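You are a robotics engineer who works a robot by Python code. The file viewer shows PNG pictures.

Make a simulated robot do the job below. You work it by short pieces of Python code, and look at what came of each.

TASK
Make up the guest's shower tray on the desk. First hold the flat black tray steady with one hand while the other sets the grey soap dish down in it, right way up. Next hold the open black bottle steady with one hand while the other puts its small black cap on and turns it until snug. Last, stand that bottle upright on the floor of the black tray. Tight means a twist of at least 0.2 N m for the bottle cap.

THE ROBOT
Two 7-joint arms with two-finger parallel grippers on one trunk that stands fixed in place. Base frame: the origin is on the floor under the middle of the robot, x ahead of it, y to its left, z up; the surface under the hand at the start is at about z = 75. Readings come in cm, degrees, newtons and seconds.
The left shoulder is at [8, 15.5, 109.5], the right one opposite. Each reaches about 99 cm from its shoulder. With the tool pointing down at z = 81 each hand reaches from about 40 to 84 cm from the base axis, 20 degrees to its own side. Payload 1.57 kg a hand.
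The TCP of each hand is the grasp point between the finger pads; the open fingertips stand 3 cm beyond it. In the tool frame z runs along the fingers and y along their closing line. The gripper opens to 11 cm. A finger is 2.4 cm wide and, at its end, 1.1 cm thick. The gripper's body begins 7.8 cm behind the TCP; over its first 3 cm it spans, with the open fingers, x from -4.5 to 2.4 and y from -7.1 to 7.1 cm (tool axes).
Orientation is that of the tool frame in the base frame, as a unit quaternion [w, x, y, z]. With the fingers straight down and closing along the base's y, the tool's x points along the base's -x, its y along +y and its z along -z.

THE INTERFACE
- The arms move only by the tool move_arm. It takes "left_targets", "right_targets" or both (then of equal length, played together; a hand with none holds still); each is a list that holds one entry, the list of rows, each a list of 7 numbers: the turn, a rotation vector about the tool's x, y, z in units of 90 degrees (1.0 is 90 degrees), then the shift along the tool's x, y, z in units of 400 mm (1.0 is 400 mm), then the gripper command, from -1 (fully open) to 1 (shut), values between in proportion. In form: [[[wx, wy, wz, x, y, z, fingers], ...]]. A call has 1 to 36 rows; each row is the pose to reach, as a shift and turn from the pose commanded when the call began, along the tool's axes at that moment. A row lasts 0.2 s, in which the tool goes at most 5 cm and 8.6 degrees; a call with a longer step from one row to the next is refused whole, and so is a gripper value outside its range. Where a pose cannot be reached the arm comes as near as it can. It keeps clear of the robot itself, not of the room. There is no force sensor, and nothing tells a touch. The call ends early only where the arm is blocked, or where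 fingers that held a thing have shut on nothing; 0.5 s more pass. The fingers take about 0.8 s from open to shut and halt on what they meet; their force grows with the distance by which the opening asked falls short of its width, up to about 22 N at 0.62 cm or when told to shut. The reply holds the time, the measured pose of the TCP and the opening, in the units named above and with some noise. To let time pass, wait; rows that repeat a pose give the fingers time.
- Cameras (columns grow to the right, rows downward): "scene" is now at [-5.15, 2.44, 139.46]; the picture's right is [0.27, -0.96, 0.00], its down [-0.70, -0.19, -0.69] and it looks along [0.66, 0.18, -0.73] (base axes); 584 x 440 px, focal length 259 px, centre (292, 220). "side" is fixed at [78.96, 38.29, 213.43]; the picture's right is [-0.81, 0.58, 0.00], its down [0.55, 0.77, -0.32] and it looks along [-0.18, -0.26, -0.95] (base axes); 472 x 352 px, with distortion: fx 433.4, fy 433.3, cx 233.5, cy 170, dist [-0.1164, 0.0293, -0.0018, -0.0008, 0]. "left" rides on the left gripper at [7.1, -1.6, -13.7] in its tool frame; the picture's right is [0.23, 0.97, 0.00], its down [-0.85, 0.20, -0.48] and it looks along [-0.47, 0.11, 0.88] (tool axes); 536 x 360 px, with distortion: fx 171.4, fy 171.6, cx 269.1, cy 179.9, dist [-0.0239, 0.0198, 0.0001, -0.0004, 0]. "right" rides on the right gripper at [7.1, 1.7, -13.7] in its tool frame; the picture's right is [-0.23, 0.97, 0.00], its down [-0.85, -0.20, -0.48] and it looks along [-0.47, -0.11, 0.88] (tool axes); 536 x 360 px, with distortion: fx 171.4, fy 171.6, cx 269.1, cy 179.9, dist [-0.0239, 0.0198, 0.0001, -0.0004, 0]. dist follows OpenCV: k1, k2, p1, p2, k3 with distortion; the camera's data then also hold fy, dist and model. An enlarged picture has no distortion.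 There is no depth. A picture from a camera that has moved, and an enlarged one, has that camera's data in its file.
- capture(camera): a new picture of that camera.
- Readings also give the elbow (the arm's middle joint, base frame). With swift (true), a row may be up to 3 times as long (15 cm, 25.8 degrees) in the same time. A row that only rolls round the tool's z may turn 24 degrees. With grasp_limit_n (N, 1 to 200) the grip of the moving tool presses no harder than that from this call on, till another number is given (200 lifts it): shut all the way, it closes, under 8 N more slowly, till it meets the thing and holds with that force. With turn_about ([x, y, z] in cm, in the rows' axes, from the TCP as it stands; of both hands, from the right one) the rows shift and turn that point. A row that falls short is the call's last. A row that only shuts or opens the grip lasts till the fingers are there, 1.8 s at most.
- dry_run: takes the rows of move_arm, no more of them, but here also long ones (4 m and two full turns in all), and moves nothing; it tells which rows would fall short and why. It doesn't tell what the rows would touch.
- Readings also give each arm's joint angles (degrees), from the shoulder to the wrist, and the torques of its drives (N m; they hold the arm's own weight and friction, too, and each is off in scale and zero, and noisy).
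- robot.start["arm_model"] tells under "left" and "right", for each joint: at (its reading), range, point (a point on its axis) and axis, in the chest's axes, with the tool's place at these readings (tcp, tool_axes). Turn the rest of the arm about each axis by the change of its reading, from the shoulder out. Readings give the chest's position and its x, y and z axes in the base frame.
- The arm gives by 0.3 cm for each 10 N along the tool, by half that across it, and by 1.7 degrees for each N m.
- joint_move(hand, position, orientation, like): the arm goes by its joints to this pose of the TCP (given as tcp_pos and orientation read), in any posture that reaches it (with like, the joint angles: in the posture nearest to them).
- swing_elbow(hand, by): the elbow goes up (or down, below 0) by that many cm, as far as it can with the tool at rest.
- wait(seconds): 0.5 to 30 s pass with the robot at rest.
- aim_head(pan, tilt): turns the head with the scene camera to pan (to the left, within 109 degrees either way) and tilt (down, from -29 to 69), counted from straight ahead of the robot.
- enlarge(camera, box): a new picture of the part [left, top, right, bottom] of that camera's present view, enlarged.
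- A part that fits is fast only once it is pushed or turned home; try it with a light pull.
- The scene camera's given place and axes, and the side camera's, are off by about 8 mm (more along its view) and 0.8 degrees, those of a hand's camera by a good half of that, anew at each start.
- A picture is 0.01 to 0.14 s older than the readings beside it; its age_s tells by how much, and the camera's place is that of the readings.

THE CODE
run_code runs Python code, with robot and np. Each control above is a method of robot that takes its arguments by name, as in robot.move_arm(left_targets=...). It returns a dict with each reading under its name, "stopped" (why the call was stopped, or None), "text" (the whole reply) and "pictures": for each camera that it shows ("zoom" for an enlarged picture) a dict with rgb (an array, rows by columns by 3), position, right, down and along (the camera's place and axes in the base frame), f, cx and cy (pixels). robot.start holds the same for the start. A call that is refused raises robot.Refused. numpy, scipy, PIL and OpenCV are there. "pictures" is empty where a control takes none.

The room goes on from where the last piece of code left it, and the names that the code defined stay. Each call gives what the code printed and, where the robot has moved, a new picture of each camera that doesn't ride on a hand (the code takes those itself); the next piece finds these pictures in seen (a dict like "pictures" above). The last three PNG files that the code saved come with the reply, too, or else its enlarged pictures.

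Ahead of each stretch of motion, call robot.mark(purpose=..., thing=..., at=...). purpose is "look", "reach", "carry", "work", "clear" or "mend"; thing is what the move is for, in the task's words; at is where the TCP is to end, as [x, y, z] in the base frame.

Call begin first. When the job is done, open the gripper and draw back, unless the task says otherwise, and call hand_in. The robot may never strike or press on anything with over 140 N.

Request:
begin()

```text
The code runs in /workdir/runs/start0.
clock: 0.0
left_tcp_pos: [56.64, 46.38, 109.73]
left_orientation: [-0.001, 0.0, 1.0, 0.001]
left_gripper_width: 10.98
left_joint angles: [28.8, 25.5, 0.0, 78.2, -8.4, 72.0, -26.5]
left_joint torques: [-3.27, -23.09, 1.88, -7.13, -0.28, 0.09, -0.08]
left_elbow: [25.69, 30.53, 141.58]
right_tcp_pos: [50.69, -7.97, 105.58]
right_orientation: [-0.001, 0.0, 1.0, 0.001]
right_gripper_width: 11.03
right_joint angles: [-13.4, 14.4, 0.8, 112.6, -11.1, 55.6, 20.7]
right_joint torques: [-2.22, -14.32, 1.95, -7.36, -0.17, -0.02, -0.1]
right_elbow: [21.11, -18.1, 146.49]
chest position: [8.34, 0.13, 109.42]
chest axes: [[1.0, 0.0, -0.003], [0.0, 1.0, -0.0008], [0.003, 0.0008, 1.0]]
head pan, tilt: [15.4, 46.3]
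at 0 s; pictures: scene, side
```

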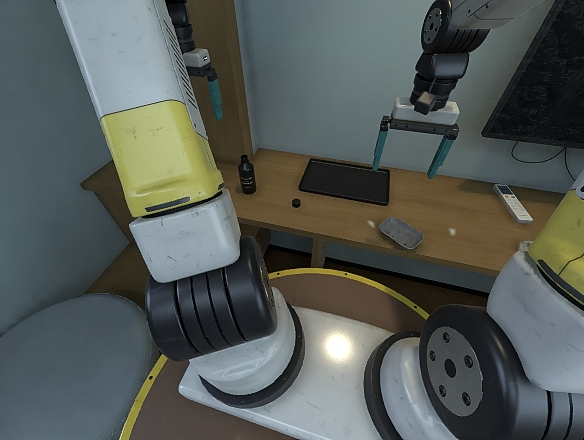

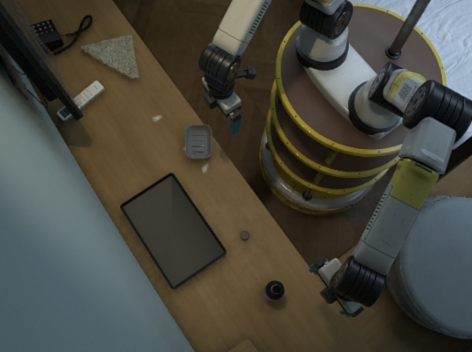

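```python
from PIL import Image
import cv2
print(robot.start.keys())
print(robot.start['arm_model'])
def save(p,name,scale=1):
    im=Image.fromarray(np.asarray(p['rgb']).astype(np.uint8))
    if scale!=1: im=im.resize((int(im.width*scale),int(im.height*scale)),Image.LANCZOS)
    im.save(name)
z1=robot.enlarge(camera='scene',box=[220,130,440,270])
print(z1['text'])
p=z1['pictures']['zoom']; print({k:v for k,v in p.items() if k!='rgb'},p['rgb'].shape)
save(p,'a.png')
z2=robot.enlarge(camera='side',box=[100,110,320,320])
p=z2['pictures']['zoom']; print({k:v for k,v in p.items() if k!='rgb'},p['rgb'].shape)
save(p,'b.png')
```

```text
dict_keys(['stopped', 'text', 'clock', 'left_tcp_pos', 'left_orientation', 'left_gripper_width', 'left_joint angles', 'left_joint torques', 'left_elbow', 'right_tcp_pos', 'right_orientation', 'right_gripper_width', 'right_joint angles', 'right_joint torques', 'right_elbow', 'chest position', 'chest axes', 'head pan, tilt', 'pictures', 'arm_model'])
{'left': {'at': [28.76, 25.48, -0.03, 78.16, -8.37, 72.0, -26.51], 'range': [[-129.0, 129.0], [-84.0, 118.0], [-147.0, 147.0], [2.0, 147.0], [-164.0, 164.0], [-115.0, 115.0], [-172.0, 172.0]], 'point': [[-0.29, 13.03, -14.76], [-0.33, 15.41, 0.05], [4.07, 19.5, 10.16], [17.41, 30.43, 31.87], [27.68, 36.18, 32.12], [47.85, 46.23, 24.92], [47.88, 46.23, 17.92]], 'axis': [[-0.003, 0.1585, 0.9873], [-0.4807, 0.8656, -0.1404], [-0.3745, -0.3474, -0.8597], [-0.4811, 0.8654, -0.1401], [-0.8526, -0.4248, 0.3043], [-0.4463, 0.8949, -0.0016], [-0.0051, -0.0008, 1.0]], 'slides': [False, False, False, False, False, False, False], 'tcp': [47.97, 46.25, 0.62], 'tool_axes': [[-1.0, 0.0, -0.0051], [0.0, 1.0, 0.0008], [0.0051, 0.0008, -1.0]]}, 'right': {'at': [-13.36, 14.43, 0.84, 112.63, -11.08, 55.6, 20.65], 'range':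 [[-129.0, 129.0], [-84.0, 118.0], [-147.0, 147.0], [2.0, 147.0], [-164.0, 164.0], [-115.0, 115.0], [-172.0, 172.0]], 'point': [[-0.29, -13.19, -14.78], [-0.33, -15.59, 0.02], [2.48, -16.74, 11.39], [12.68, -18.38, 37.12], [23.55, -15.08, 34.01], [41.87, -8.18, 20.74], [41.91, -8.18, 13.74]], 'axis': [[0.003, 0.1601, -0.9871], [-0.2316, 0.9604, 0.1551], [0.2394, -0.0982, 0.9659], [-0.2454, 0.9564, 0.1581], [0.7749, 0.2915, -0.5608], [-0.3528, 0.9357, -0.0011], [0.0051, 0.0008, -1.0]], 'slides': [False, False, False, False, False, False, False], 'tcp': [42.0, -8.17, -3.55], 'tool_axes': [[-1.0, 0.0, -0.0051], [0.0, 1.0, 0.0008], [0.0051, 0.0008, -1.0]]}}
2.65 times; it has an f, cx and cy of its own
{'position': array([ -5.15,   2.44, 139.46]), 'right': array([ 0.2664, -0.9639,  0.    ]), 'down': array([-0.6992, -0.1932, -0.6884]), 'along': array([ 0.6635,  0.1834, -0.7254]), 'f': 688.3, 'cx': 191.1, 'cy': 273.1, 'age_s': 0.024} (440, 584, 3)
{'position': array([ 78.96,  38.29, 213.43]), 'right': array([-0.8131,  0.5821,  0.    ]), 'down': array([ 0.5524,  0.7716, -0.3152]), 'along': array([-0.1835, -0.2563, -0.949 ]), 'f': 707.7, 'cx': 275.6, 'cy': 99.0, 'age_s': 0.047} (351, 472, 3)
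at 0 s; pictures: a.png, b.png
```

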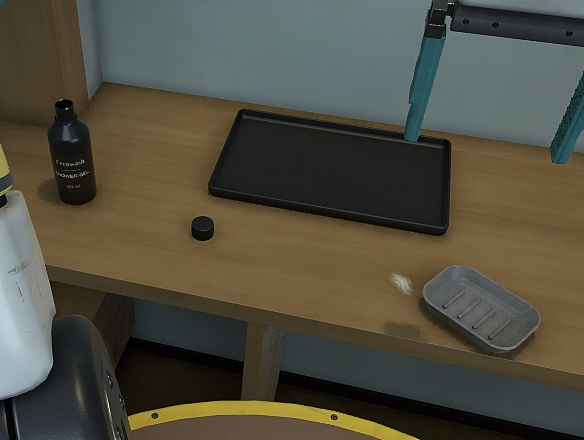

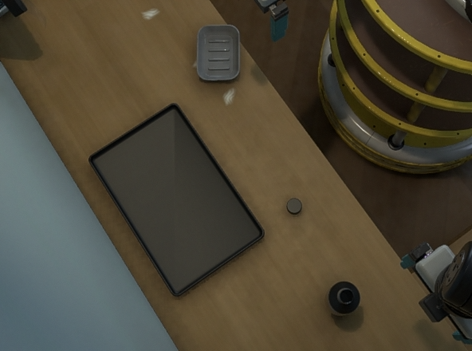

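```python
Z={}
def zoom(cam,box,name,scale=1):
    r=robot.enlarge(camera=cam,box=box); p=r['pictures']['zoom']; Z[name]=p; save(p,name+'.png',scale); return p
zoom('scene',[215,145,310,216],'s_bot',1.5)
zoom('scene',[360,200,440,260],'s_dish',1.5)
zoom('scene',[290,140,400,220],'s_tray',1.5)
for k,p in Z.items(): print(k,p['f'],p['cx'],p['cy'],p['rgb'].shape)
```

```text
s_bot 1593.9 473.3 462.8 (440, 584, 3)
s_dish 1892.8 -496.4 147.0 (440, 584, 3)
s_tray 1376.6 10.6 432.4 (440, 584, 3)
at 0 s; pictures: s_bot.png, s_dish.png, s_tray.png
```

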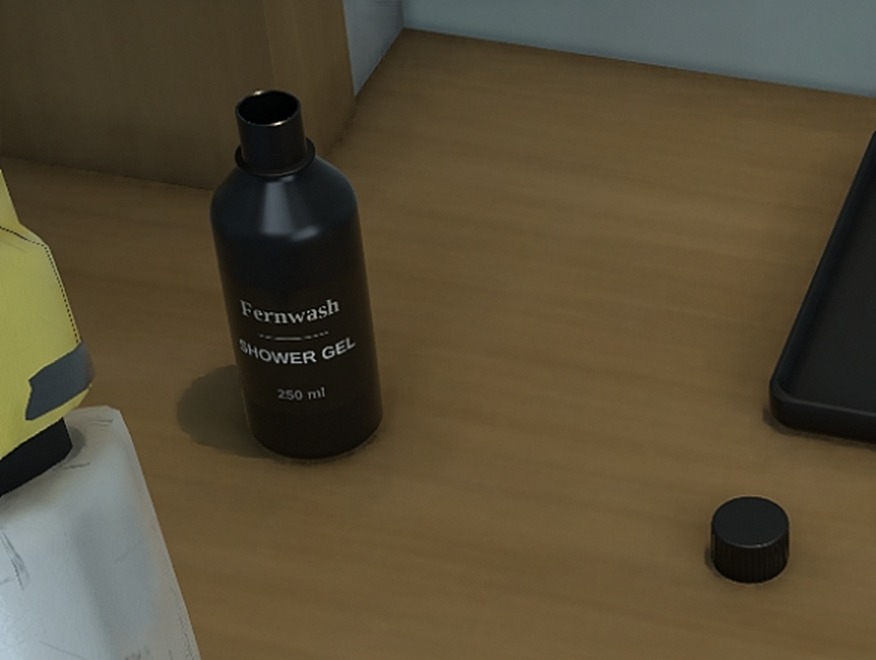

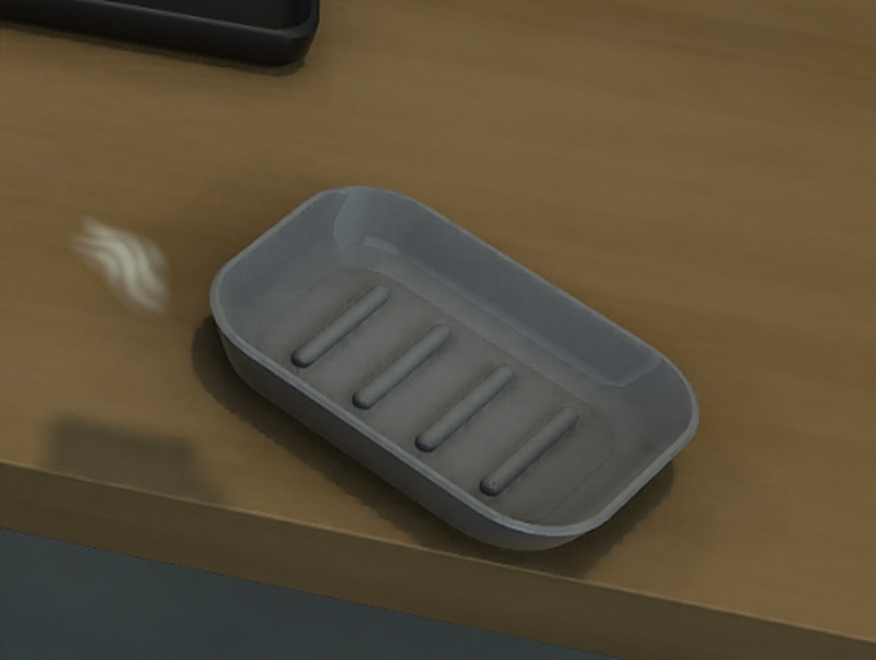

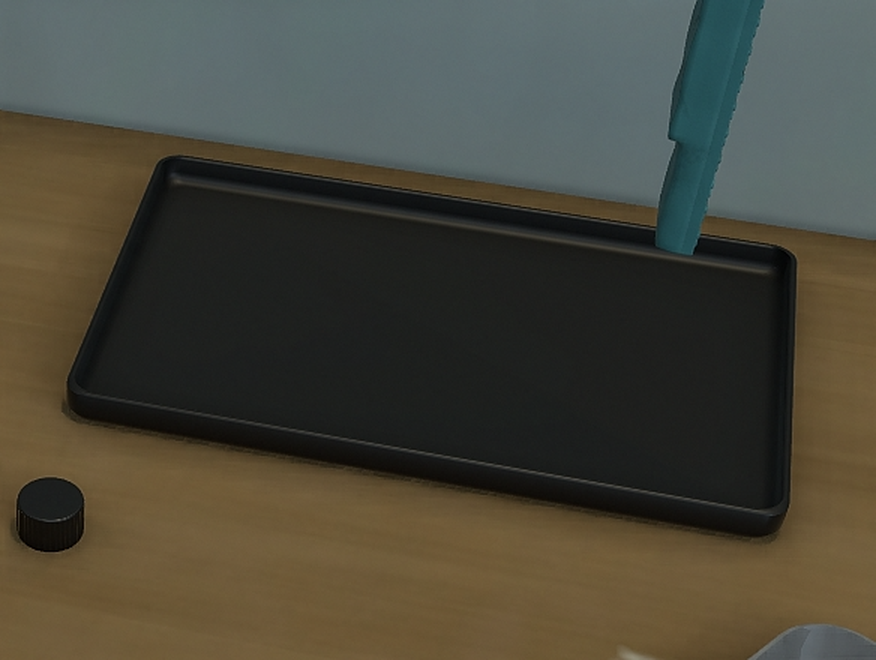

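```python
zoom('side',[222,222,322,310],'t_bot',2)
zoom('side',[160,112,240,172],'t_dish',2)
zoom('side',[100,165,250,295],'t_tray',2)
for k,p in Z.items(): print(k,p['f'],p['cx'],p['cy'],p['rgb'].shape)
```

```text
s_bot 1593.9 473.3 462.8 (440, 584, 3)
s_dish 1892.8 -496.4 147.0 (440, 584, 3)
s_tray 1376.6 10.6 432.4 (440, 584, 3)
t_bot 1677.0 83.9 -201.8 (351, 472, 3)
t_dish 2524.1 431.9 338.9 (351, 472, 3)
t_tray 1144.0 393.8 13.1 (351, 472, 3)
at 0 s; pictures: t_bot.png, t_dish.png, t_tray.png
```

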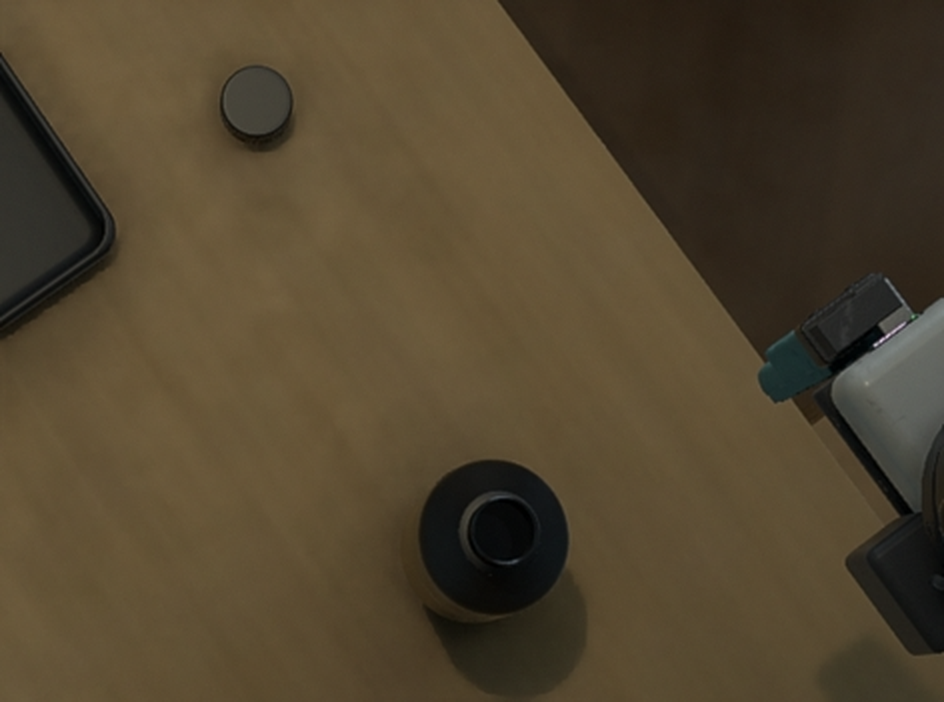

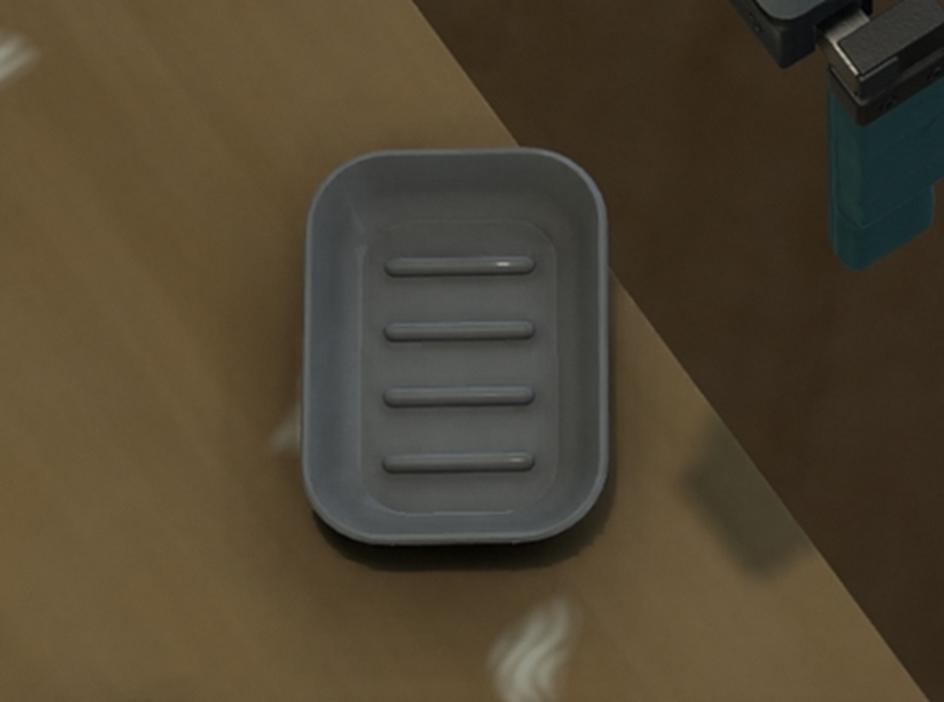

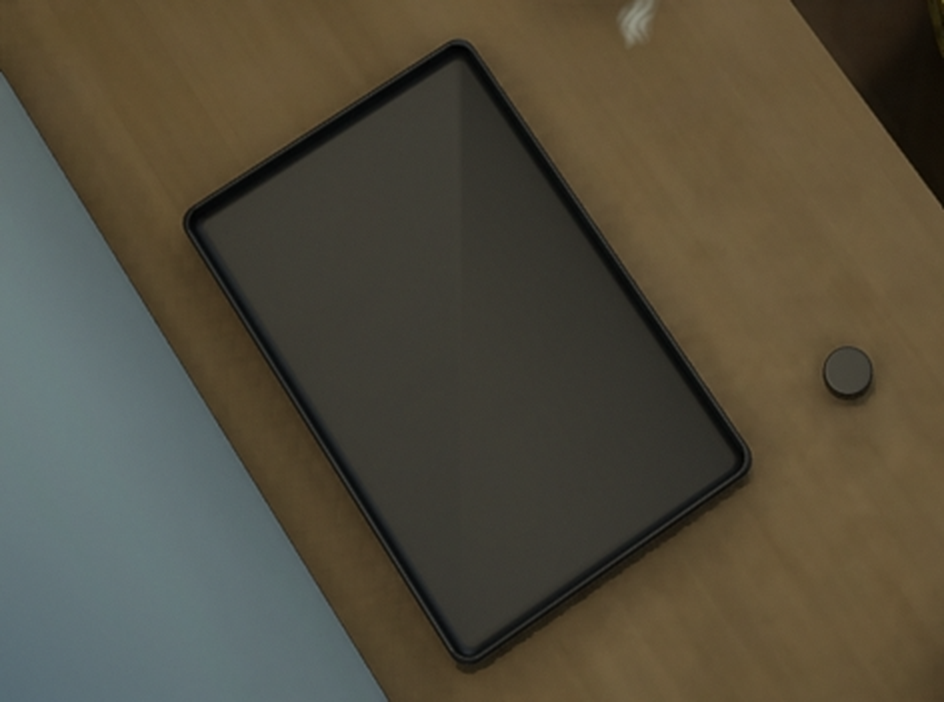

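```python
def cap(cam,name,scale=2):
    r=robot.capture(camera=cam); p=r['pictures'][cam]; Z[name]=p; save(p,name+'.png',scale); return p
for c in ['left','right']:
    p=cap(c,c+'0'); print({k:v for k,v in p.items() if k!='rgb'})
```

```text
{'position': array([ 49.48,  44.96, 123.4 ]), 'right': array([-2.275e-01,  9.737e-01, -7.000e-04]), 'down': array([0.8552, 0.2001, 0.4782]), 'along': array([ 0.4659,  0.1082, -0.8782]), 'f': 171.4, 'cx': 269.1, 'cy': 179.9, 'fy': 171.6, 'dist': array([-0.0239,  0.0198,  0.0001, -0.0004,  0.    ]), 'model': 'radial', 'age_s': 0.048}
{'position': array([ 43.61,  -6.26, 119.44]), 'right': array([ 0.2274,  0.9738, -0.0015]), 'down': array([ 0.8562, -0.1992,  0.4768]), 'along': array([ 0.464 , -0.1097, -0.879 ]), 'f': 171.4, 'cx': 269.1, 'cy': 179.9, 'fy': 171.6, 'dist': array([-0.0239,  0.0198,  0.0001, -0.0004,  0.    ]), 'model': 'radial', 'age_s': 0.052}
at 0 s; pictures: left0.png, right0.png
```

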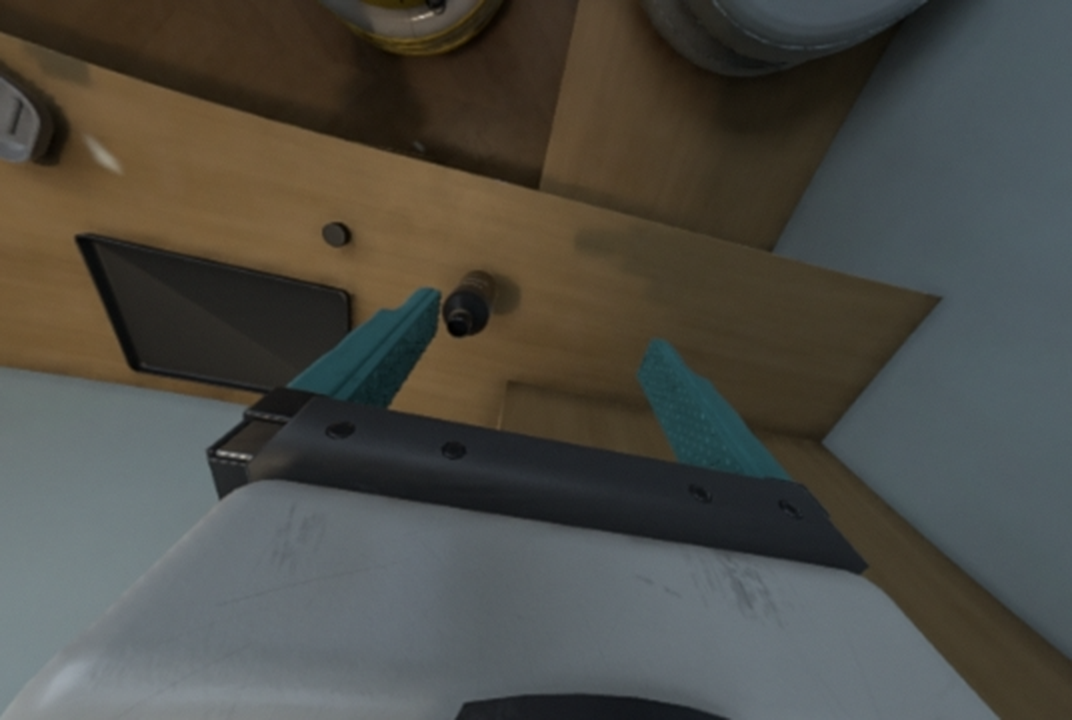

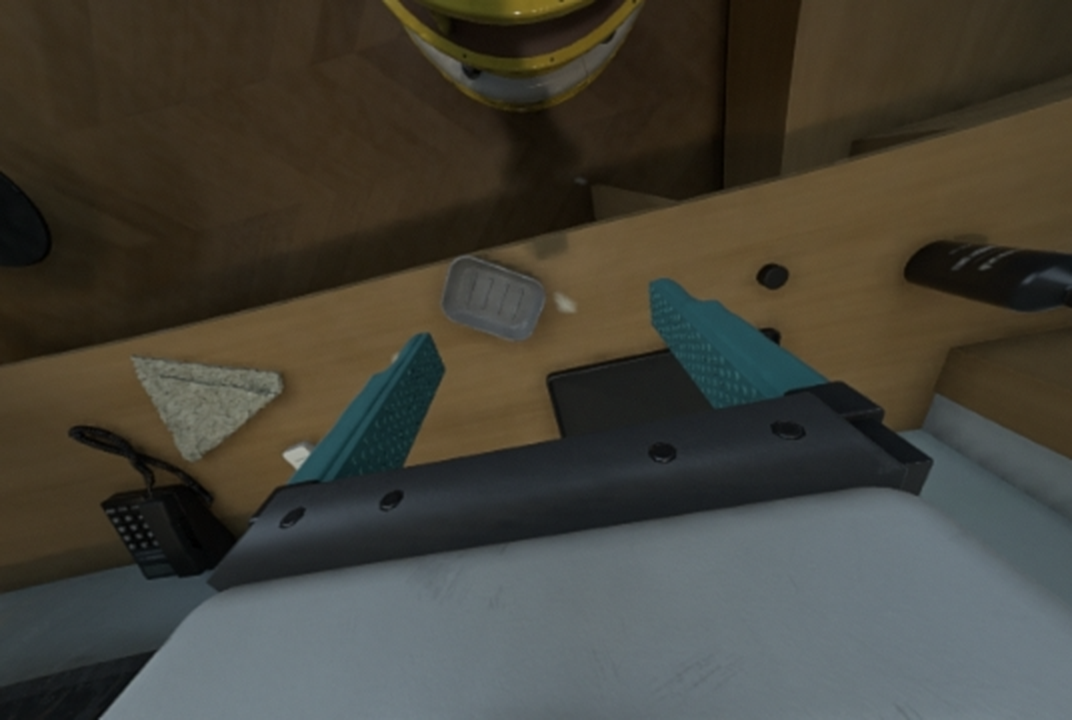

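```python
zoom('left',[140,95,270,185],'l_bot',2)
zoom('right',[205,110,305,195],'r_dish',2)
zoom('right',[360,90,536,200],'r_bot',2)
for k,p in Z.items(): print(k,p['f'],p['cx'],p['cy'],p['rgb'].shape)
```

```text
s_bot 1593.9 473.3 462.8 (440, 584, 3)
s_dish 1892.8 -496.4 147.0 (440, 584, 3)
s_tray 1376.6 10.6 432.4 (440, 584, 3)
t_bot 1677.0 83.9 -201.8 (351, 472, 3)
t_dish 2524.1 431.9 338.9 (351, 472, 3)
t_tray 1144.0 393.8 13.1 (351, 472, 3)
left0 171.4 269.1 179.9 (360, 536, 3)
right0 171.4 269.1 179.9 (360, 536, 3)
l_bot 677.7 523.0 337.1 (357, 536, 3)
r_dish 718.2 327.2 294.0 (357, 536, 3)
r_bot 553.3 -292.2 292.1 (357, 536, 3)
at 0 s; pictures: l_bot.png, r_dish.png, r_bot.png
```

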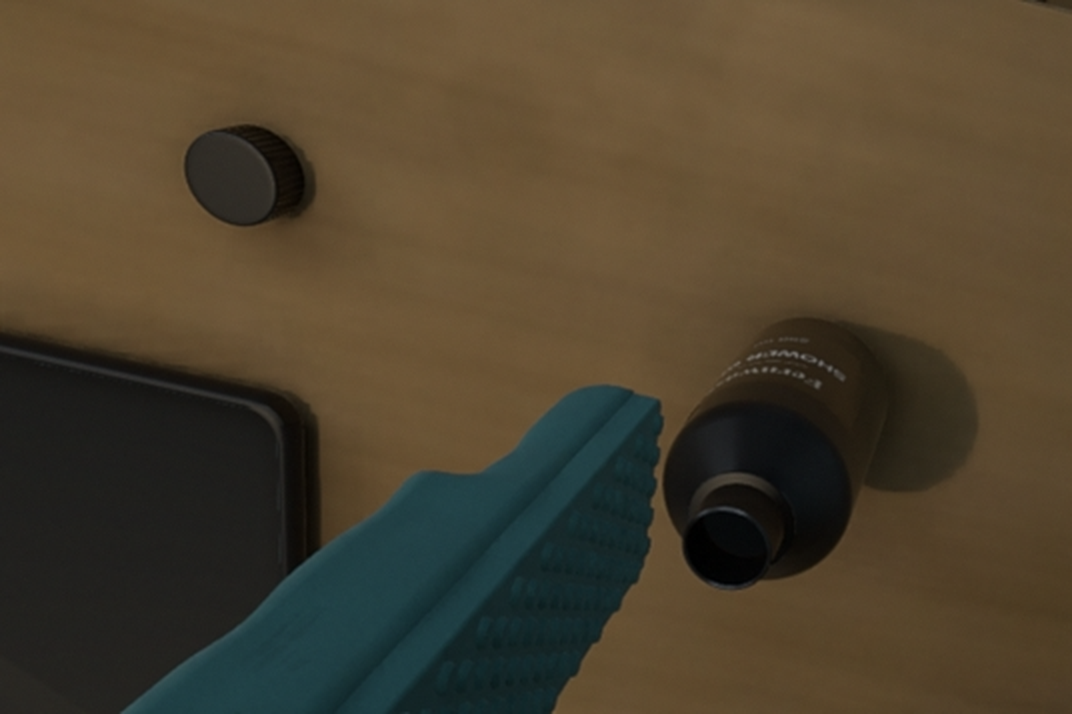

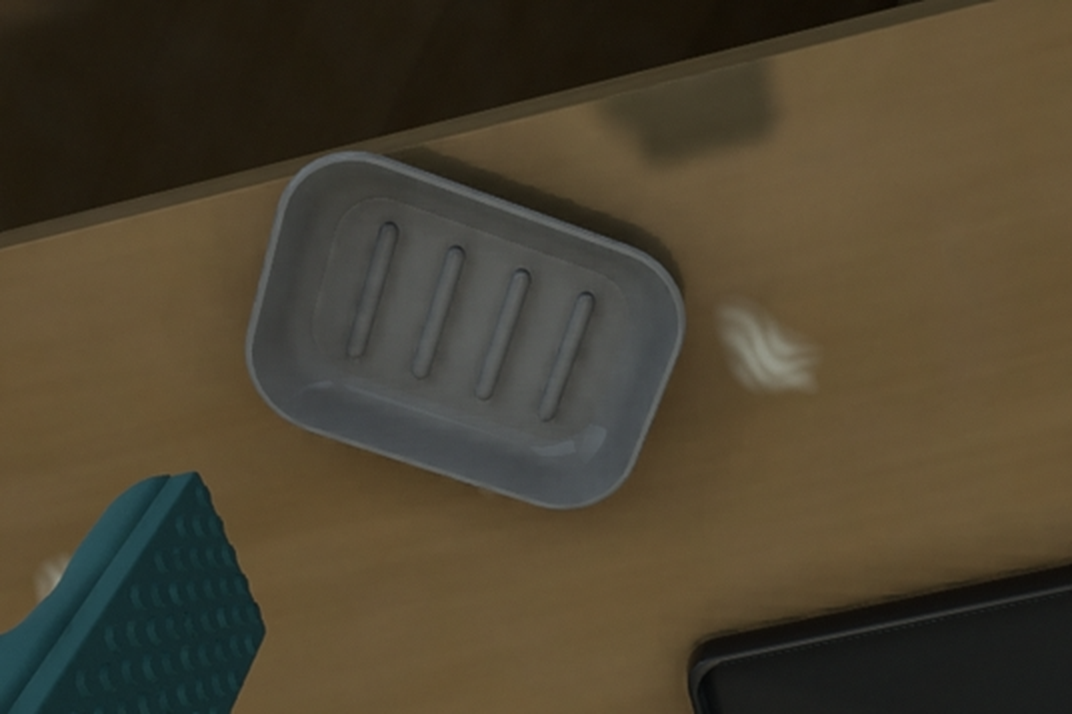

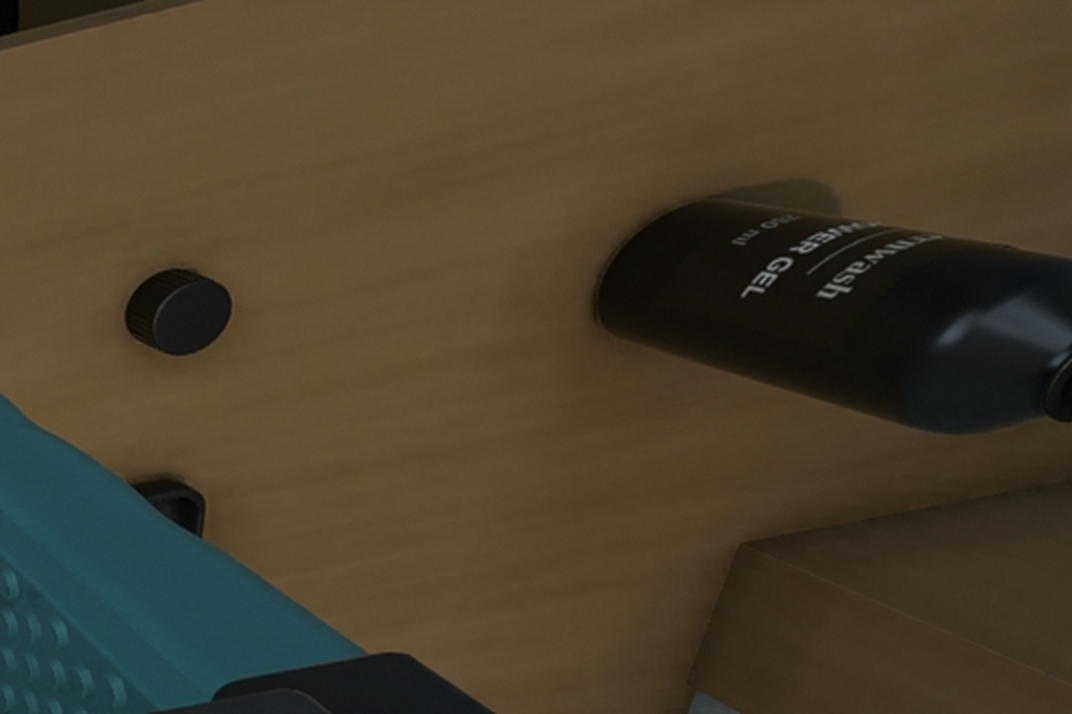

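```python
zoom('left',[0,25,230,215],'l_tray',2)
cap('scene','scene0',2); cap('side','side0',2);
```

```text
at 0 s; pictures: l_tray.png, scene0.png, side0.png
```

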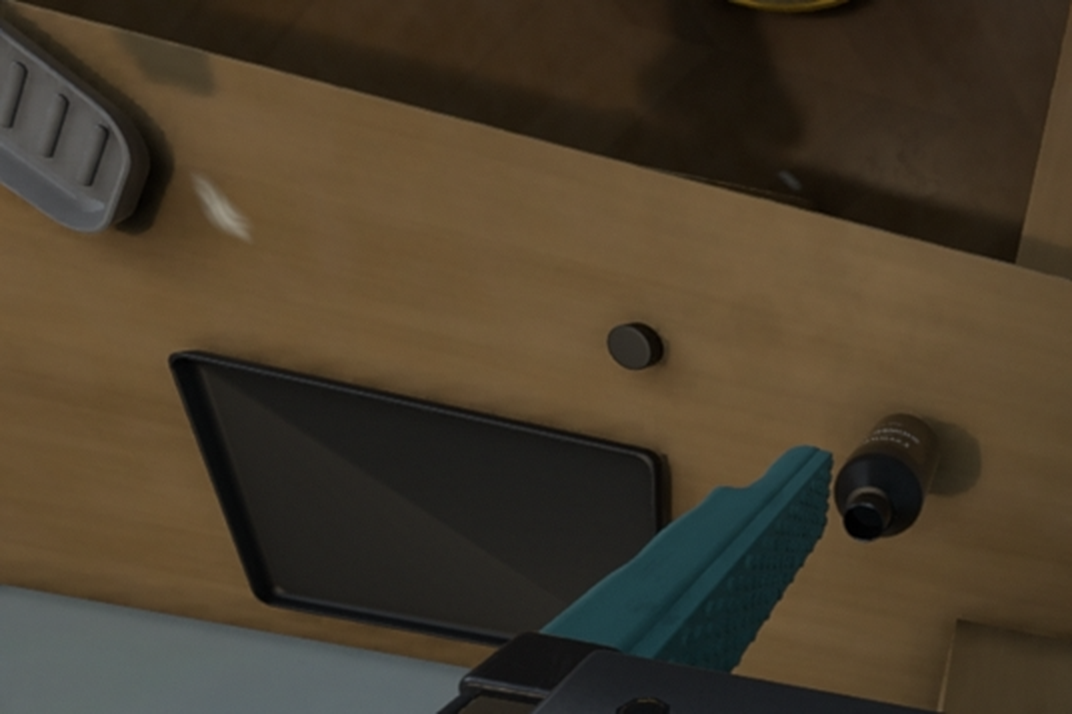

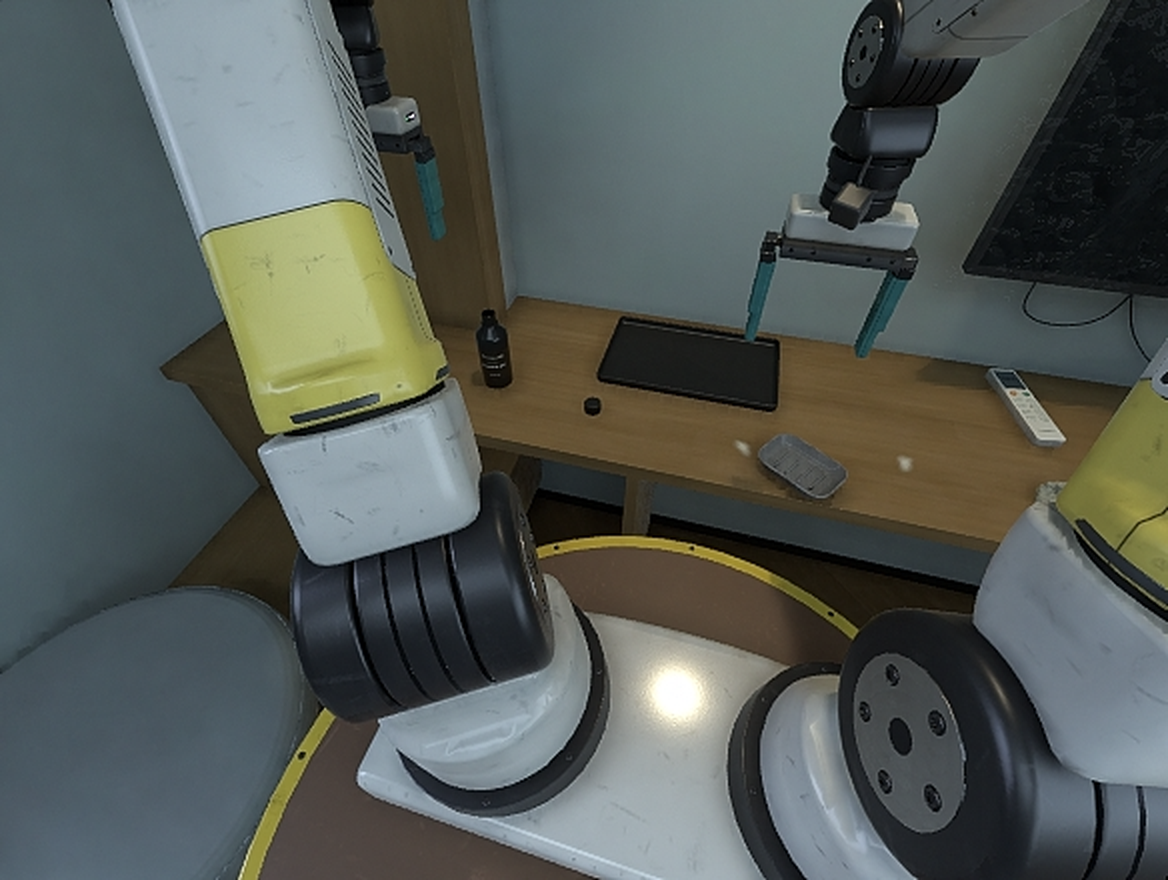

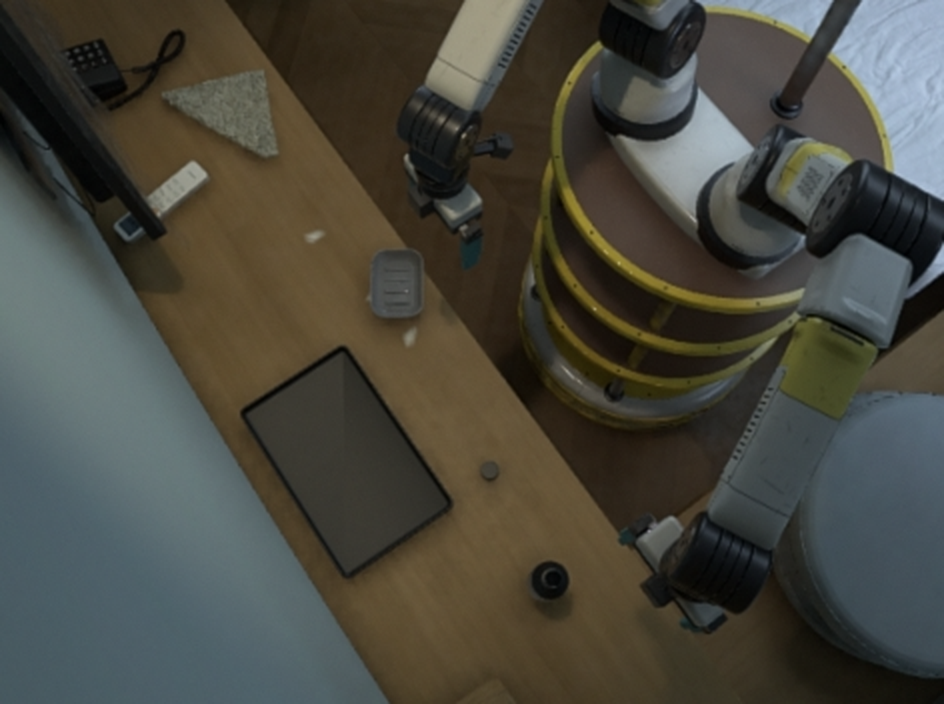

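```python
from scipy.spatial.transform import Rotation as Rot
from scipy.optimize import least_squares
SC={'s_bot':1.5,'s_dish':1.5,'s_tray':1.5}
def sc(n): return SC.get(n,2)
def camR(p):
    R=np.array([p['right'],p['down'],p['along']],float).T
    U,_,Vt=np.linalg.svd(R); return U@Vt
CORR={k:np.zeros(6) for k in 'stlr'}
def cname(n):
    if n.startswith('scene'): return 's'
    if n.startswith('side'): return 't'
    return n[0]
def campose(n,corr=None):
    p=Z[n]; c=(corr or CORR)[cname(n)]
    R=camR(p); return np.array(p['position'],float)+R@c[:3], R@Rot.from_rotvec(np.radians(c[3:])).as_matrix()
def ray(n,uv,corr=None):
    p=Z[n]; o,R=campose(n,corr); u,v=np.array(uv,float)/sc(n)
    if 'dist' in p:
        K=np.array([[p['f'],0,p['cx']],[0,p['fy'],p['cy']],[0,0,1]])
        x,y=cv2.undistortPoints(np.array([[[u,v]]]),K,np.array(p['dist']))[0,0]
    else: x,y=(u-p['cx'])/p['f'],(v-p['cy'])/p['f']
    d=R@np.array([x,y,1]); return o,d/np.linalg.norm(d)
def proj(n,X,corr=None):
    p=Z[n]; o,R=campose(n,corr); q=(np.atleast_2d(X)-o)@R
    x,y=q[:,0]/q[:,2],q[:,1]/q[:,2]
    if 'dist' in p:
        k1,k2,p1,p2,k3=p['dist']; r2=x*x+y*y; f=1+k1*r2+k2*r2*r2
        x,y=x*f+2*p1*x*y+p2*(r2+2*x*x),y*f+p1*(r2+2*y*y)+2*p2*x*y
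    out=np.stack([x*p['f']+p['cx'],y*p.get('fy',p['f'])+p['cy']],1)*sc(n)
    return out[0] if np.ndim(X)==1 else out
def onz(n,uv,z,corr=None):
    o,d=ray(n,uv,corr); return o+d*(z-o[2])/d[2]
def tri(obs,corr=None):
    A=np.zeros((3,3));b=np.zeros(3);rs=[]
    for n,uv in obs.items():
        o,d=ray(n,uv,corr); M=np.eye(3)-np.outer(d,d); A+=M;b+=M@o; rs.append((o,M))
    X=np.linalg.solve(A,b); return X,[round(float(np.linalg.norm(M@(X-o))),2) for o,M in rs]
np.set_printoptions(precision=2,suppress=True,linewidth=160)
OBS={
'cap':{'s_bot':(750,521),'t_bot':(256.5,102),'l_bot':(229,178),'r_bot':(192,316)},
'mouth':{'s_bot':(268,107.5),'t_bot':(504,530.5),'l_bot':(726,547)},
'r1n':{'s_dish':(299,358),'t_dish':(527,460),'r_dish':(585,301),'l_tray':(101,129)},
'r1f':{'s_dish':(381,293),'t_dish':(391,463),'r_dish':(547,412),'l_tray':(86,181)},
'r4n':{'s_dish':(489,486),'t_dish':(528,264),'r_dish':(388,231)},
'r4f':{'s_dish':(570,413),'t_dish':(393,266),'r_dish':(355,349)},
'trNR':{'s_tray':(780,512),'t_tray':(459,42),'l_tray':(173,357),'r_dish':(700,664)},
'trNL':{'s_tray':(73,390),'t_tray':(748,460),'l_tray':(651,457),'r_bot':(192,495)},
'trFR':{'s_tray':(791,249),'t_tray':(186,220),'l_tray':(259,600)},
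'trFL':{'s_tray':(166,158),'t_tray':(467,661)},
'smudge':{'s_dish':(122,262),'t_tray':(636,20),'l_tray':(221,208),'r_dish':(765,350)},
}
for k,o in OBS.items(): print(k,*tri(o))
def bundle(OBS,KNOWN={},zprior={}):
    ks=list(OBS); X0=np.array([tri(OBS[k])[0] for k in ks])
    sig={'s':[.6,.6,1,.6,.6,.6],'t':[.6,.6,1,.6,.6,.6],'l':[.3,.3,.5,.35,.35,.35],'r':[.3,.3,.5,.35,.35,.35]}
    def unpack(x): return {c:x[6*i:6*i+6] for i,c in enumerate('stlr')},x[24:].reshape(-1,3)
    def res(x):
        c,X=unpack(x); r=[]
        for k in 'stlr': r+=list(c[k]/np.array(sig[k]))
        for k,P in zip(ks,X):
            for n,uv in OBS[k].items():
                dist=np.linalg.norm(P-Z[n]['position']); pxcm=Z[n]['f']*sc(n)/dist
                s=np.hypot(1.5,(0.12 if k[:2] in('tr','sm') else 0.04)*pxcm)
                r+=list((proj(n,P,c)-uv)/s)
            if k in KNOWN: r+=list((P-KNOWN[k][0])/KNOWN[k][1])
        return np.array(r)
    s=least_squares(res,np.r_[np.zeros(24),X0.ravel()],loss='soft_l1')
    c,X=unpack(s.x); return c,dict(zip(ks,X)),s
c,X,s=bundle(OBS); print(c,s.cost)
for k in X: print(k,X[k],tri(OBS[k],c)[1])
```

```text
cap [62.16 20.4  76.14] [0.96, 0.72, 0.36, 0.59]
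mouth [65.8  39.84 89.13] [0.42, 0.51, 0.1]
r1n [ 56.54 -11.66  74.83] [1.22, 1.26, 0.05, 0.34]
r1f [ 59.87 -13.9   74.83] [1.33, 1.25, 0.12, 0.33]
r4n [ 52.82 -16.94  74.87] [1.28, 1.37, 0.15]
r4f [ 56.14 -19.18  75.04] [1.33, 1.38, 0.17]
trNR [ 70.09 -11.16  75.93] [1.36, 1.05, 0.4, 0.37]
trNL [70.19 21.35 75.86] [0.92, 0.56, 0.19, 0.45]
trFR [ 90.18 -11.27  76.37] [1.28, 1.22, 0.42]
trFL [90.27 21.12 76.07] [0.78, 0.78]
smudge [59.8  -6.49 74.15] [1.15, 1.11, 0.26, 0.19]
{'s': array([-0.01, -0.05,  1.28,  0.24, -0.49,  0.03]), 't': array([ 0.14, -0.11, -1.04,  0.42, -0.27, -0.59]), 'l': array([-0.05, -0.02, -0.31,  0.46, -0.04, -0.05]), 'r': array([ 0.04, -0.03,  0.28, -0.08, -0.15,  0.58])} 11.199560726142423
cap [61.87 20.19 76.76] [0.02, 0.02, 0.04, 0.03]
mouth [65.18 39.62 89.75] [0.01, 0.01, 0.01]
r1n [ 56.32 -11.49  75.65] [0.03, 0.03, 0.04, 0.01]
r1f [ 59.65 -13.72  75.58] [0.04, 0.03, 0.04, 0.04]
r4n [ 52.8  -16.71  75.69] [0.01, 0.02, 0.04]
r4f [ 56.13 -18.95  75.73] [0.01, 0.02, 0.02]
trNR [ 69.83 -11.07  76.52] [0.05, 0.11, 0.11, 0.24]
trNL [69.91 21.16 76.35] [0.08, 0.09, 0.14, 0.12]
trFR [ 89.91 -11.04  76.79] [0.06, 0.13, 0.08]
trFL [89.85 21.3  76.66] [0.01, 0.01]
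smudge [59.49 -6.37 75.  ] [0.06, 0.13, 0.11, 0.04]
at 0 s; pictures: none, as the robot has not moved
```

```python
CORR=c
def rrect(cx,cy,z,a,b,r,ang,n=400):
    pts=[]
    for i,(sx,sy) in enumerate([(1,1),(-1,1),(-1,-1),(1,-1)]):
        for t in np.linspace(i*np.pi/2,(i+1)*np.pi/2,20): pts.append([sx*(a-r)+r*np.cos(t),sy*(b-r)+r*np.sin(t)])
    pts=np.array(pts+[pts[0]]); ca,sa=np.cos(np.radians(ang)),np.sin(np.radians(ang))
    return np.c_[cx+pts[:,0]*ca-pts[:,1]*sa,cy+pts[:,0]*sa+pts[:,1]*ca,np.full(len(pts),z)]
def circ(cx,cy,z,r,n=90):
    t=np.linspace(0,2*np.pi,n); return np.c_[cx+r*np.cos(t),cy+r*np.sin(t),np.full(n,z)]
def pdist(poly,q):
    a,b=poly[:-1],poly[1:]; d=b-a; L=(d*d).sum(1)+1e-12; out=[]
    for p in np.array(q,float):
        t=np.clip(((p-a)*d).sum(1)/L,0,1); e=p-(a+d*t[:,None]); n=np.linalg.norm(e,axis=1); i=n.argmin()
        out.append(n[i]*np.sign(d[i,0]*e[i,1]-d[i,1]*e[i,0]))
    return np.array(out)
def overlay(n,curves,out):
    im=np.array(Image.open(n+'.png').convert('RGB')); im=np.clip(255*(im/255.)**0.7,0,255).astype(np.uint8).copy()
    for cv in curves: cv2.polylines(im,[np.round((proj(n,cv)-0.5)*8).astype(np.int32)],False,(255,60,60),1,cv2.LINE_AA,3)
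    Image.fromarray(im).save(out)
D={'t_dish':[(450,149),(400,150),(520,148),(607,250),(608,430),(450,545),(400,545),(520,542),(302,440),(305,260),(325,177),(588,172),(586,518),(323,520)],
's_dish':[(360,186),(210,298),(698,410),(540,534),(270,226),(520,265),(610,318),(650,480),(330,402),(430,474)],
'r_dish':[(350,152),(480,194),(600,234),(684,315),(660,400),(565,508),(400,459),(320,433),(246,345),(267,250)]}
s=least_squares(lambda x:np.concatenate([pdist(proj(n,rrect(*x)),q) for n,q in D.items()]),[56.2,-15.2,77.7,6,4.5,2,56]); dish=s.x; print('dish',dish,np.abs(s.fun).mean())
T={'t_tray':[(320,121),(240,171),(400,71),(550,159),(680,349),(620,569),(700,512),(540,624),(260,343),(380,538)],
's_tray':[(300,172),(500,203),(640,226),(795,330),(792,450),(120,255),(90,330)],
'l_tray':[(190,423),(230,529),(350,620),(450,637)]}
s=least_squares(lambda x:np.concatenate([pdist(proj(n,rrect(*x[:5],1.2,x[5])),q) for n,q in T.items()]),[80,5,76.5,10.4,16.5,0]); tray=s.x; print('tray',tray,np.abs(s.fun).mean())
print('wall', onz('s_bot',(405,28),75),onz('s_tray',(870,238),75),'edge',onz('s_dish',(0,462),75),onz('t_bot',(700,270),75),'cupboard',onz('r_bot',(742,544),75),onz('s_bot',(355,97),75))
cp=X['cap'];m=X['mouth']
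cs=[circ(cp[0],cp[1],cp[2],1.55),circ(cp[0],cp[1],74.85,1.55),circ(*m,1.2),circ(m[0],m[1],74.85,2.8),circ(m[0],m[1],85.3,2.85),circ(m[0],m[1],87.9,1.5)]
overlay('s_bot',cs,'a.png');overlay('l_bot',cs,'b.png')
overlay('s_tray',[rrect(*tray[:5],1.2,tray[5]),rrect(*tray[:2],75,*tray[3:5],1.2,tray[5])],'c.png')
```

```text
dish [ 56.24 -15.2   77.27   6.26   4.44   2.44  56.51] 1.3126411195769074
tray [79.87  5.12 76.57 10.45 16.69 -0.11] 1.7382899279033117
wall [94.7  46.99 75.  ] [ 94.69 -15.42  75.  ] edge [50.62 -3.5  75.  ] [50.75 36.08 75.  ] cupboard [79.18 46.07 75.  ] [88.14 47.08 75.  ]
at 0 s; pictures: a.png, b.png, c.png
```

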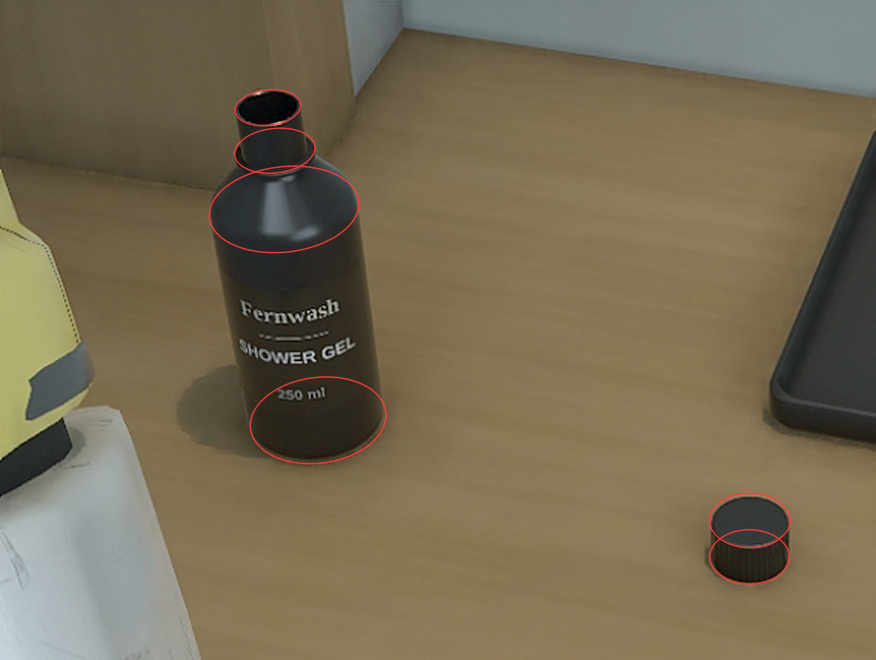

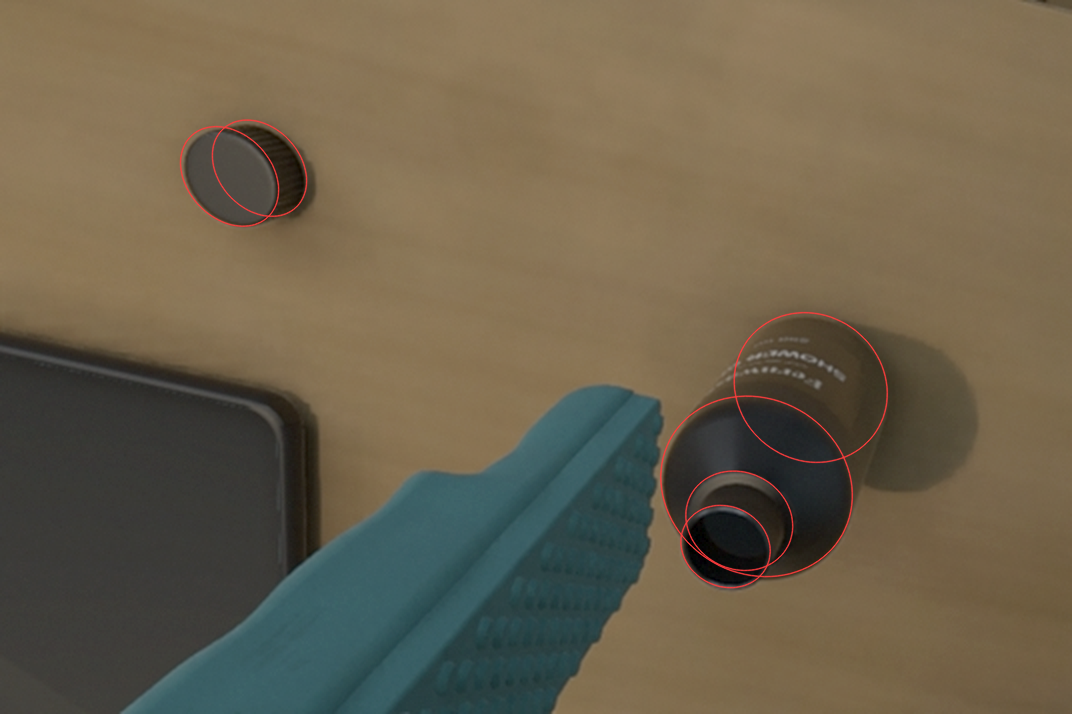

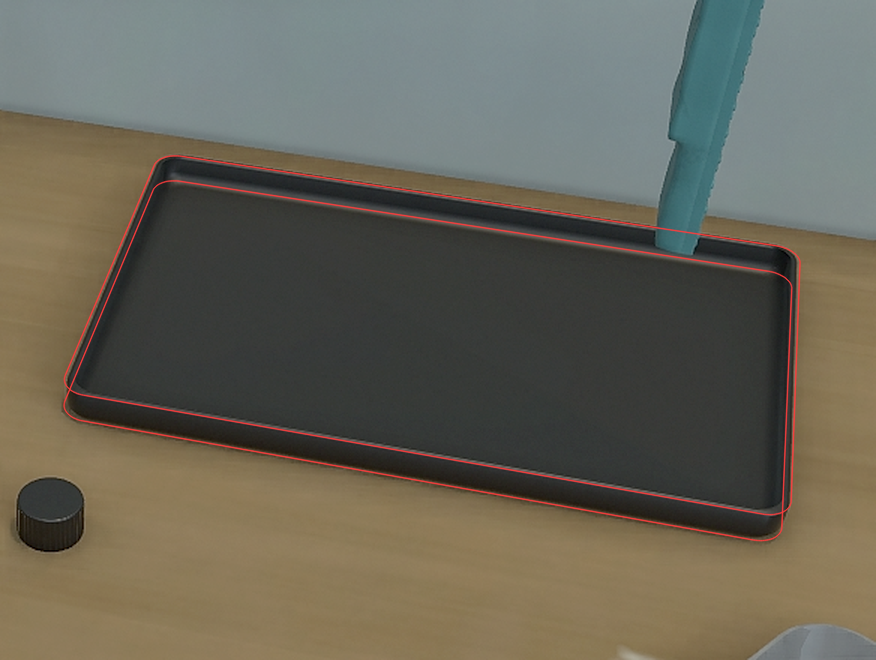

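```python
r=robot.capture(camera='side'); print(r.keys()); print(r['text'])
AM=robot.start['arm_model']; CP=np.array(robot.start['chest position']); CA=np.array(robot.start['chest axes']).T
def fk(h,q,full=False):
    a=AM[h]; R=np.eye(3); t=np.zeros(3); pts=[]
    for i in range(7):
        ax=np.array(a['axis'][i]); ax=ax/np.linalg.norm(ax); p=np.array(a['point'][i]); pts.append(CP+CA@(R@p+t))
        Ri=Rot.from_rotvec(ax*np.radians(q[i]-a['at'][i])).as_matrix()
        t=t+R@(p-Ri@p); R=R@Ri
    P=CP+CA@(R@np.array(a['tcp'])+t); Rt=CA@R@np.array(a['tool_axes']).T
    return (P,Rt,pts) if full else (P,Rt)
def ik(h,P,R,q0,w=0.002):
    rg=np.array(AM[h]['range']); q0=np.clip(np.array(q0,float),rg[:,0]+.01,rg[:,1]-.01)
    def res(q):
        p,r=fk(h,q); return np.r_[p-P,np.degrees(Rot.from_matrix(R.T@r).as_rotvec())*.5,(q-q0)*w*np.array([1,1,3,1,1,1,.2])]
    s=least_squares(res,q0,bounds=(rg[:,0],rg[:,1])); return s.x,np.linalg.norm(s.fun[:6])
RD=np.diag([-1.,1,-1])
def Rz(a): return Rot.from_euler('z',a,degrees=True).as_matrix()
def Ry(a): return Rot.from_euler('y',a,degrees=True).as_matrix()
def down(yaw): return Rz(yaw)@RD
def sidegrip(az,pitch): # camera on top
    z=np.array([np.cos(np.radians(pitch)),0,-np.sin(np.radians(pitch))]); x=np.array([np.sin(np.radians(pitch)),0,np.cos(np.radians(pitch))])
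    return Rz(az)@np.array([x,np.cross(z,x),z]).T
qL=robot.start['left_joint angles']; qR=robot.start['right_joint angles']
print(ik('left',np.array([74,21.3,78.6]),down(0),qL))
print(ik('left',np.array([61.9,20.2,78.4]),down(90),qL))
print(ik('left',np.array([65.2,39.6,92]),down(170),np.r_[qL[:6],140]))
print(ik('right',np.array([56.2,-15.2,78.6]),down(56.5),qR))
print(ik('right',np.array([78,-2,79]),down(0),qR))
print(ik('right',np.array([78,-2,84]),down(0),qR))
for az in (45,60,75,90):
  for pt in (15,25):
    q,e=ik('right',np.array([65.2,39.6,81]),sidegrip(az,pt),[-35,45,0,100,40,-40,120]); print(az,pt,q,round(e,2),fk('right',q,True)[2][3])
    q,e=ik('right',np.array([65.2,39.6,81]),sidegrip(az,pt),[-35,45,0,100,-120,40,60]); print('   ',q,round(e,2),fk('right',q,True)[2][3])
```

```text
dict_keys(['stopped', 'text', 'taken', 'pictures'])
taken
(array([  6.26,  64.31,   0.86,  65.09, -12.89,  50.38,   2.33]), np.float64(0.000367732945289984))
(array([  6.33,  50.83,   0.45,  97.88, -18.27,  31.63,  99.57]), np.float64(0.0008282191938245764))
(array([ 21.84,  43.82,   0.37,  77.97, -10.7 ,  55.29, 154.29]), np.float64(0.00018815489294615913))
(array([  0.12,  46.76,  -1.04, 110.53, -21.05,  24.03, -37.98]), np.float64(0.0004892937190961764))
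(array([ -9.75,  75.97,   0.62,  43.93, -10.91,  62.12,  15.19]), np.float64(0.002992558603894604))
(array([-10.37,  71.36,   0.65,  45.34, -10.6 ,  65.38,  15.18]), np.float64(0.0028464274158825167))
45 15 [-38.87  78.54   2.    84.15  -3.31 -51.23 172.  ] 0.0 [ 38.45   8.3  117.37]
    [ -84.93  118.    -76.78   83.29 -164.     45.92   79.82] 1.65 [14.76 20.93 95.9 ]
45 25 [-39.81  74.57   1.6   84.08  -0.32 -37.33 170.74] 0.0 [ 37.77   8.1  120.07]
    [  -1.89  101.08   67.82   83.4  -164.     43.09  -98.95] 1.22 [ 46.09  -9.25 101.38]
60 15 [-23.51  80.18  15.54  80.96 -32.97 -42.84 172.  ] 0.0 [ 43.62   0.47 115.1 ]
    [ -77.68  118.    -76.63   80.37 -164.     63.53   74.09] 3.43 [18.97 19.82 95.71]
60 25 [-24.96  76.25  15.56  81.09 -29.8  -29.78 172.  ] 0.0 [ 42.91   0.81 117.87]
    [   1.47   98.74   63.97   81.1  -164.     22.91 -103.87] 0.02 [ 46.6  -11.79 102.32]
75 15 [  3.84 101.22  61.94  73.62 -88.57  -5.92 172.  ] 0.59 [ 46.28 -13.12 100.3 ]
    [ -70.53  118.    -77.88   74.67 -164.     76.67   70.24] 6.34 [22.97 18.24 95.53]
75 25 [-25.96  77.62   7.74  72.71 109.91  33.49  27.38] 0.0 [ 42.96   1.17 116.89]
    [ -26.66   77.54    6.59   72.7   -69.53  -34.19 -152.15] 0.0 [ 42.78   1.51 116.99]
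90 15 [  3.85  97.58  58.42  78.25 -89.9   -6.99 172.  ] 6.81 [ 46.76 -13.63 102.48]
    [ -35.68  118.   -119.     24.11 -164.     76.48   81.78] 4.07 [38.82  4.97 95.78]
90 25 [-23.44  82.93   8.28  57.95  76.99  43.05  50.85] 0.0 [ 43.93   0.36 113.07]
    [ -24.35   82.82    6.41   57.94 -101.08  -44.02 -129.46] 0.0 [ 43.72   0.8  113.2 ]
at 0 s; pictures: none, as the robot has not moved
```

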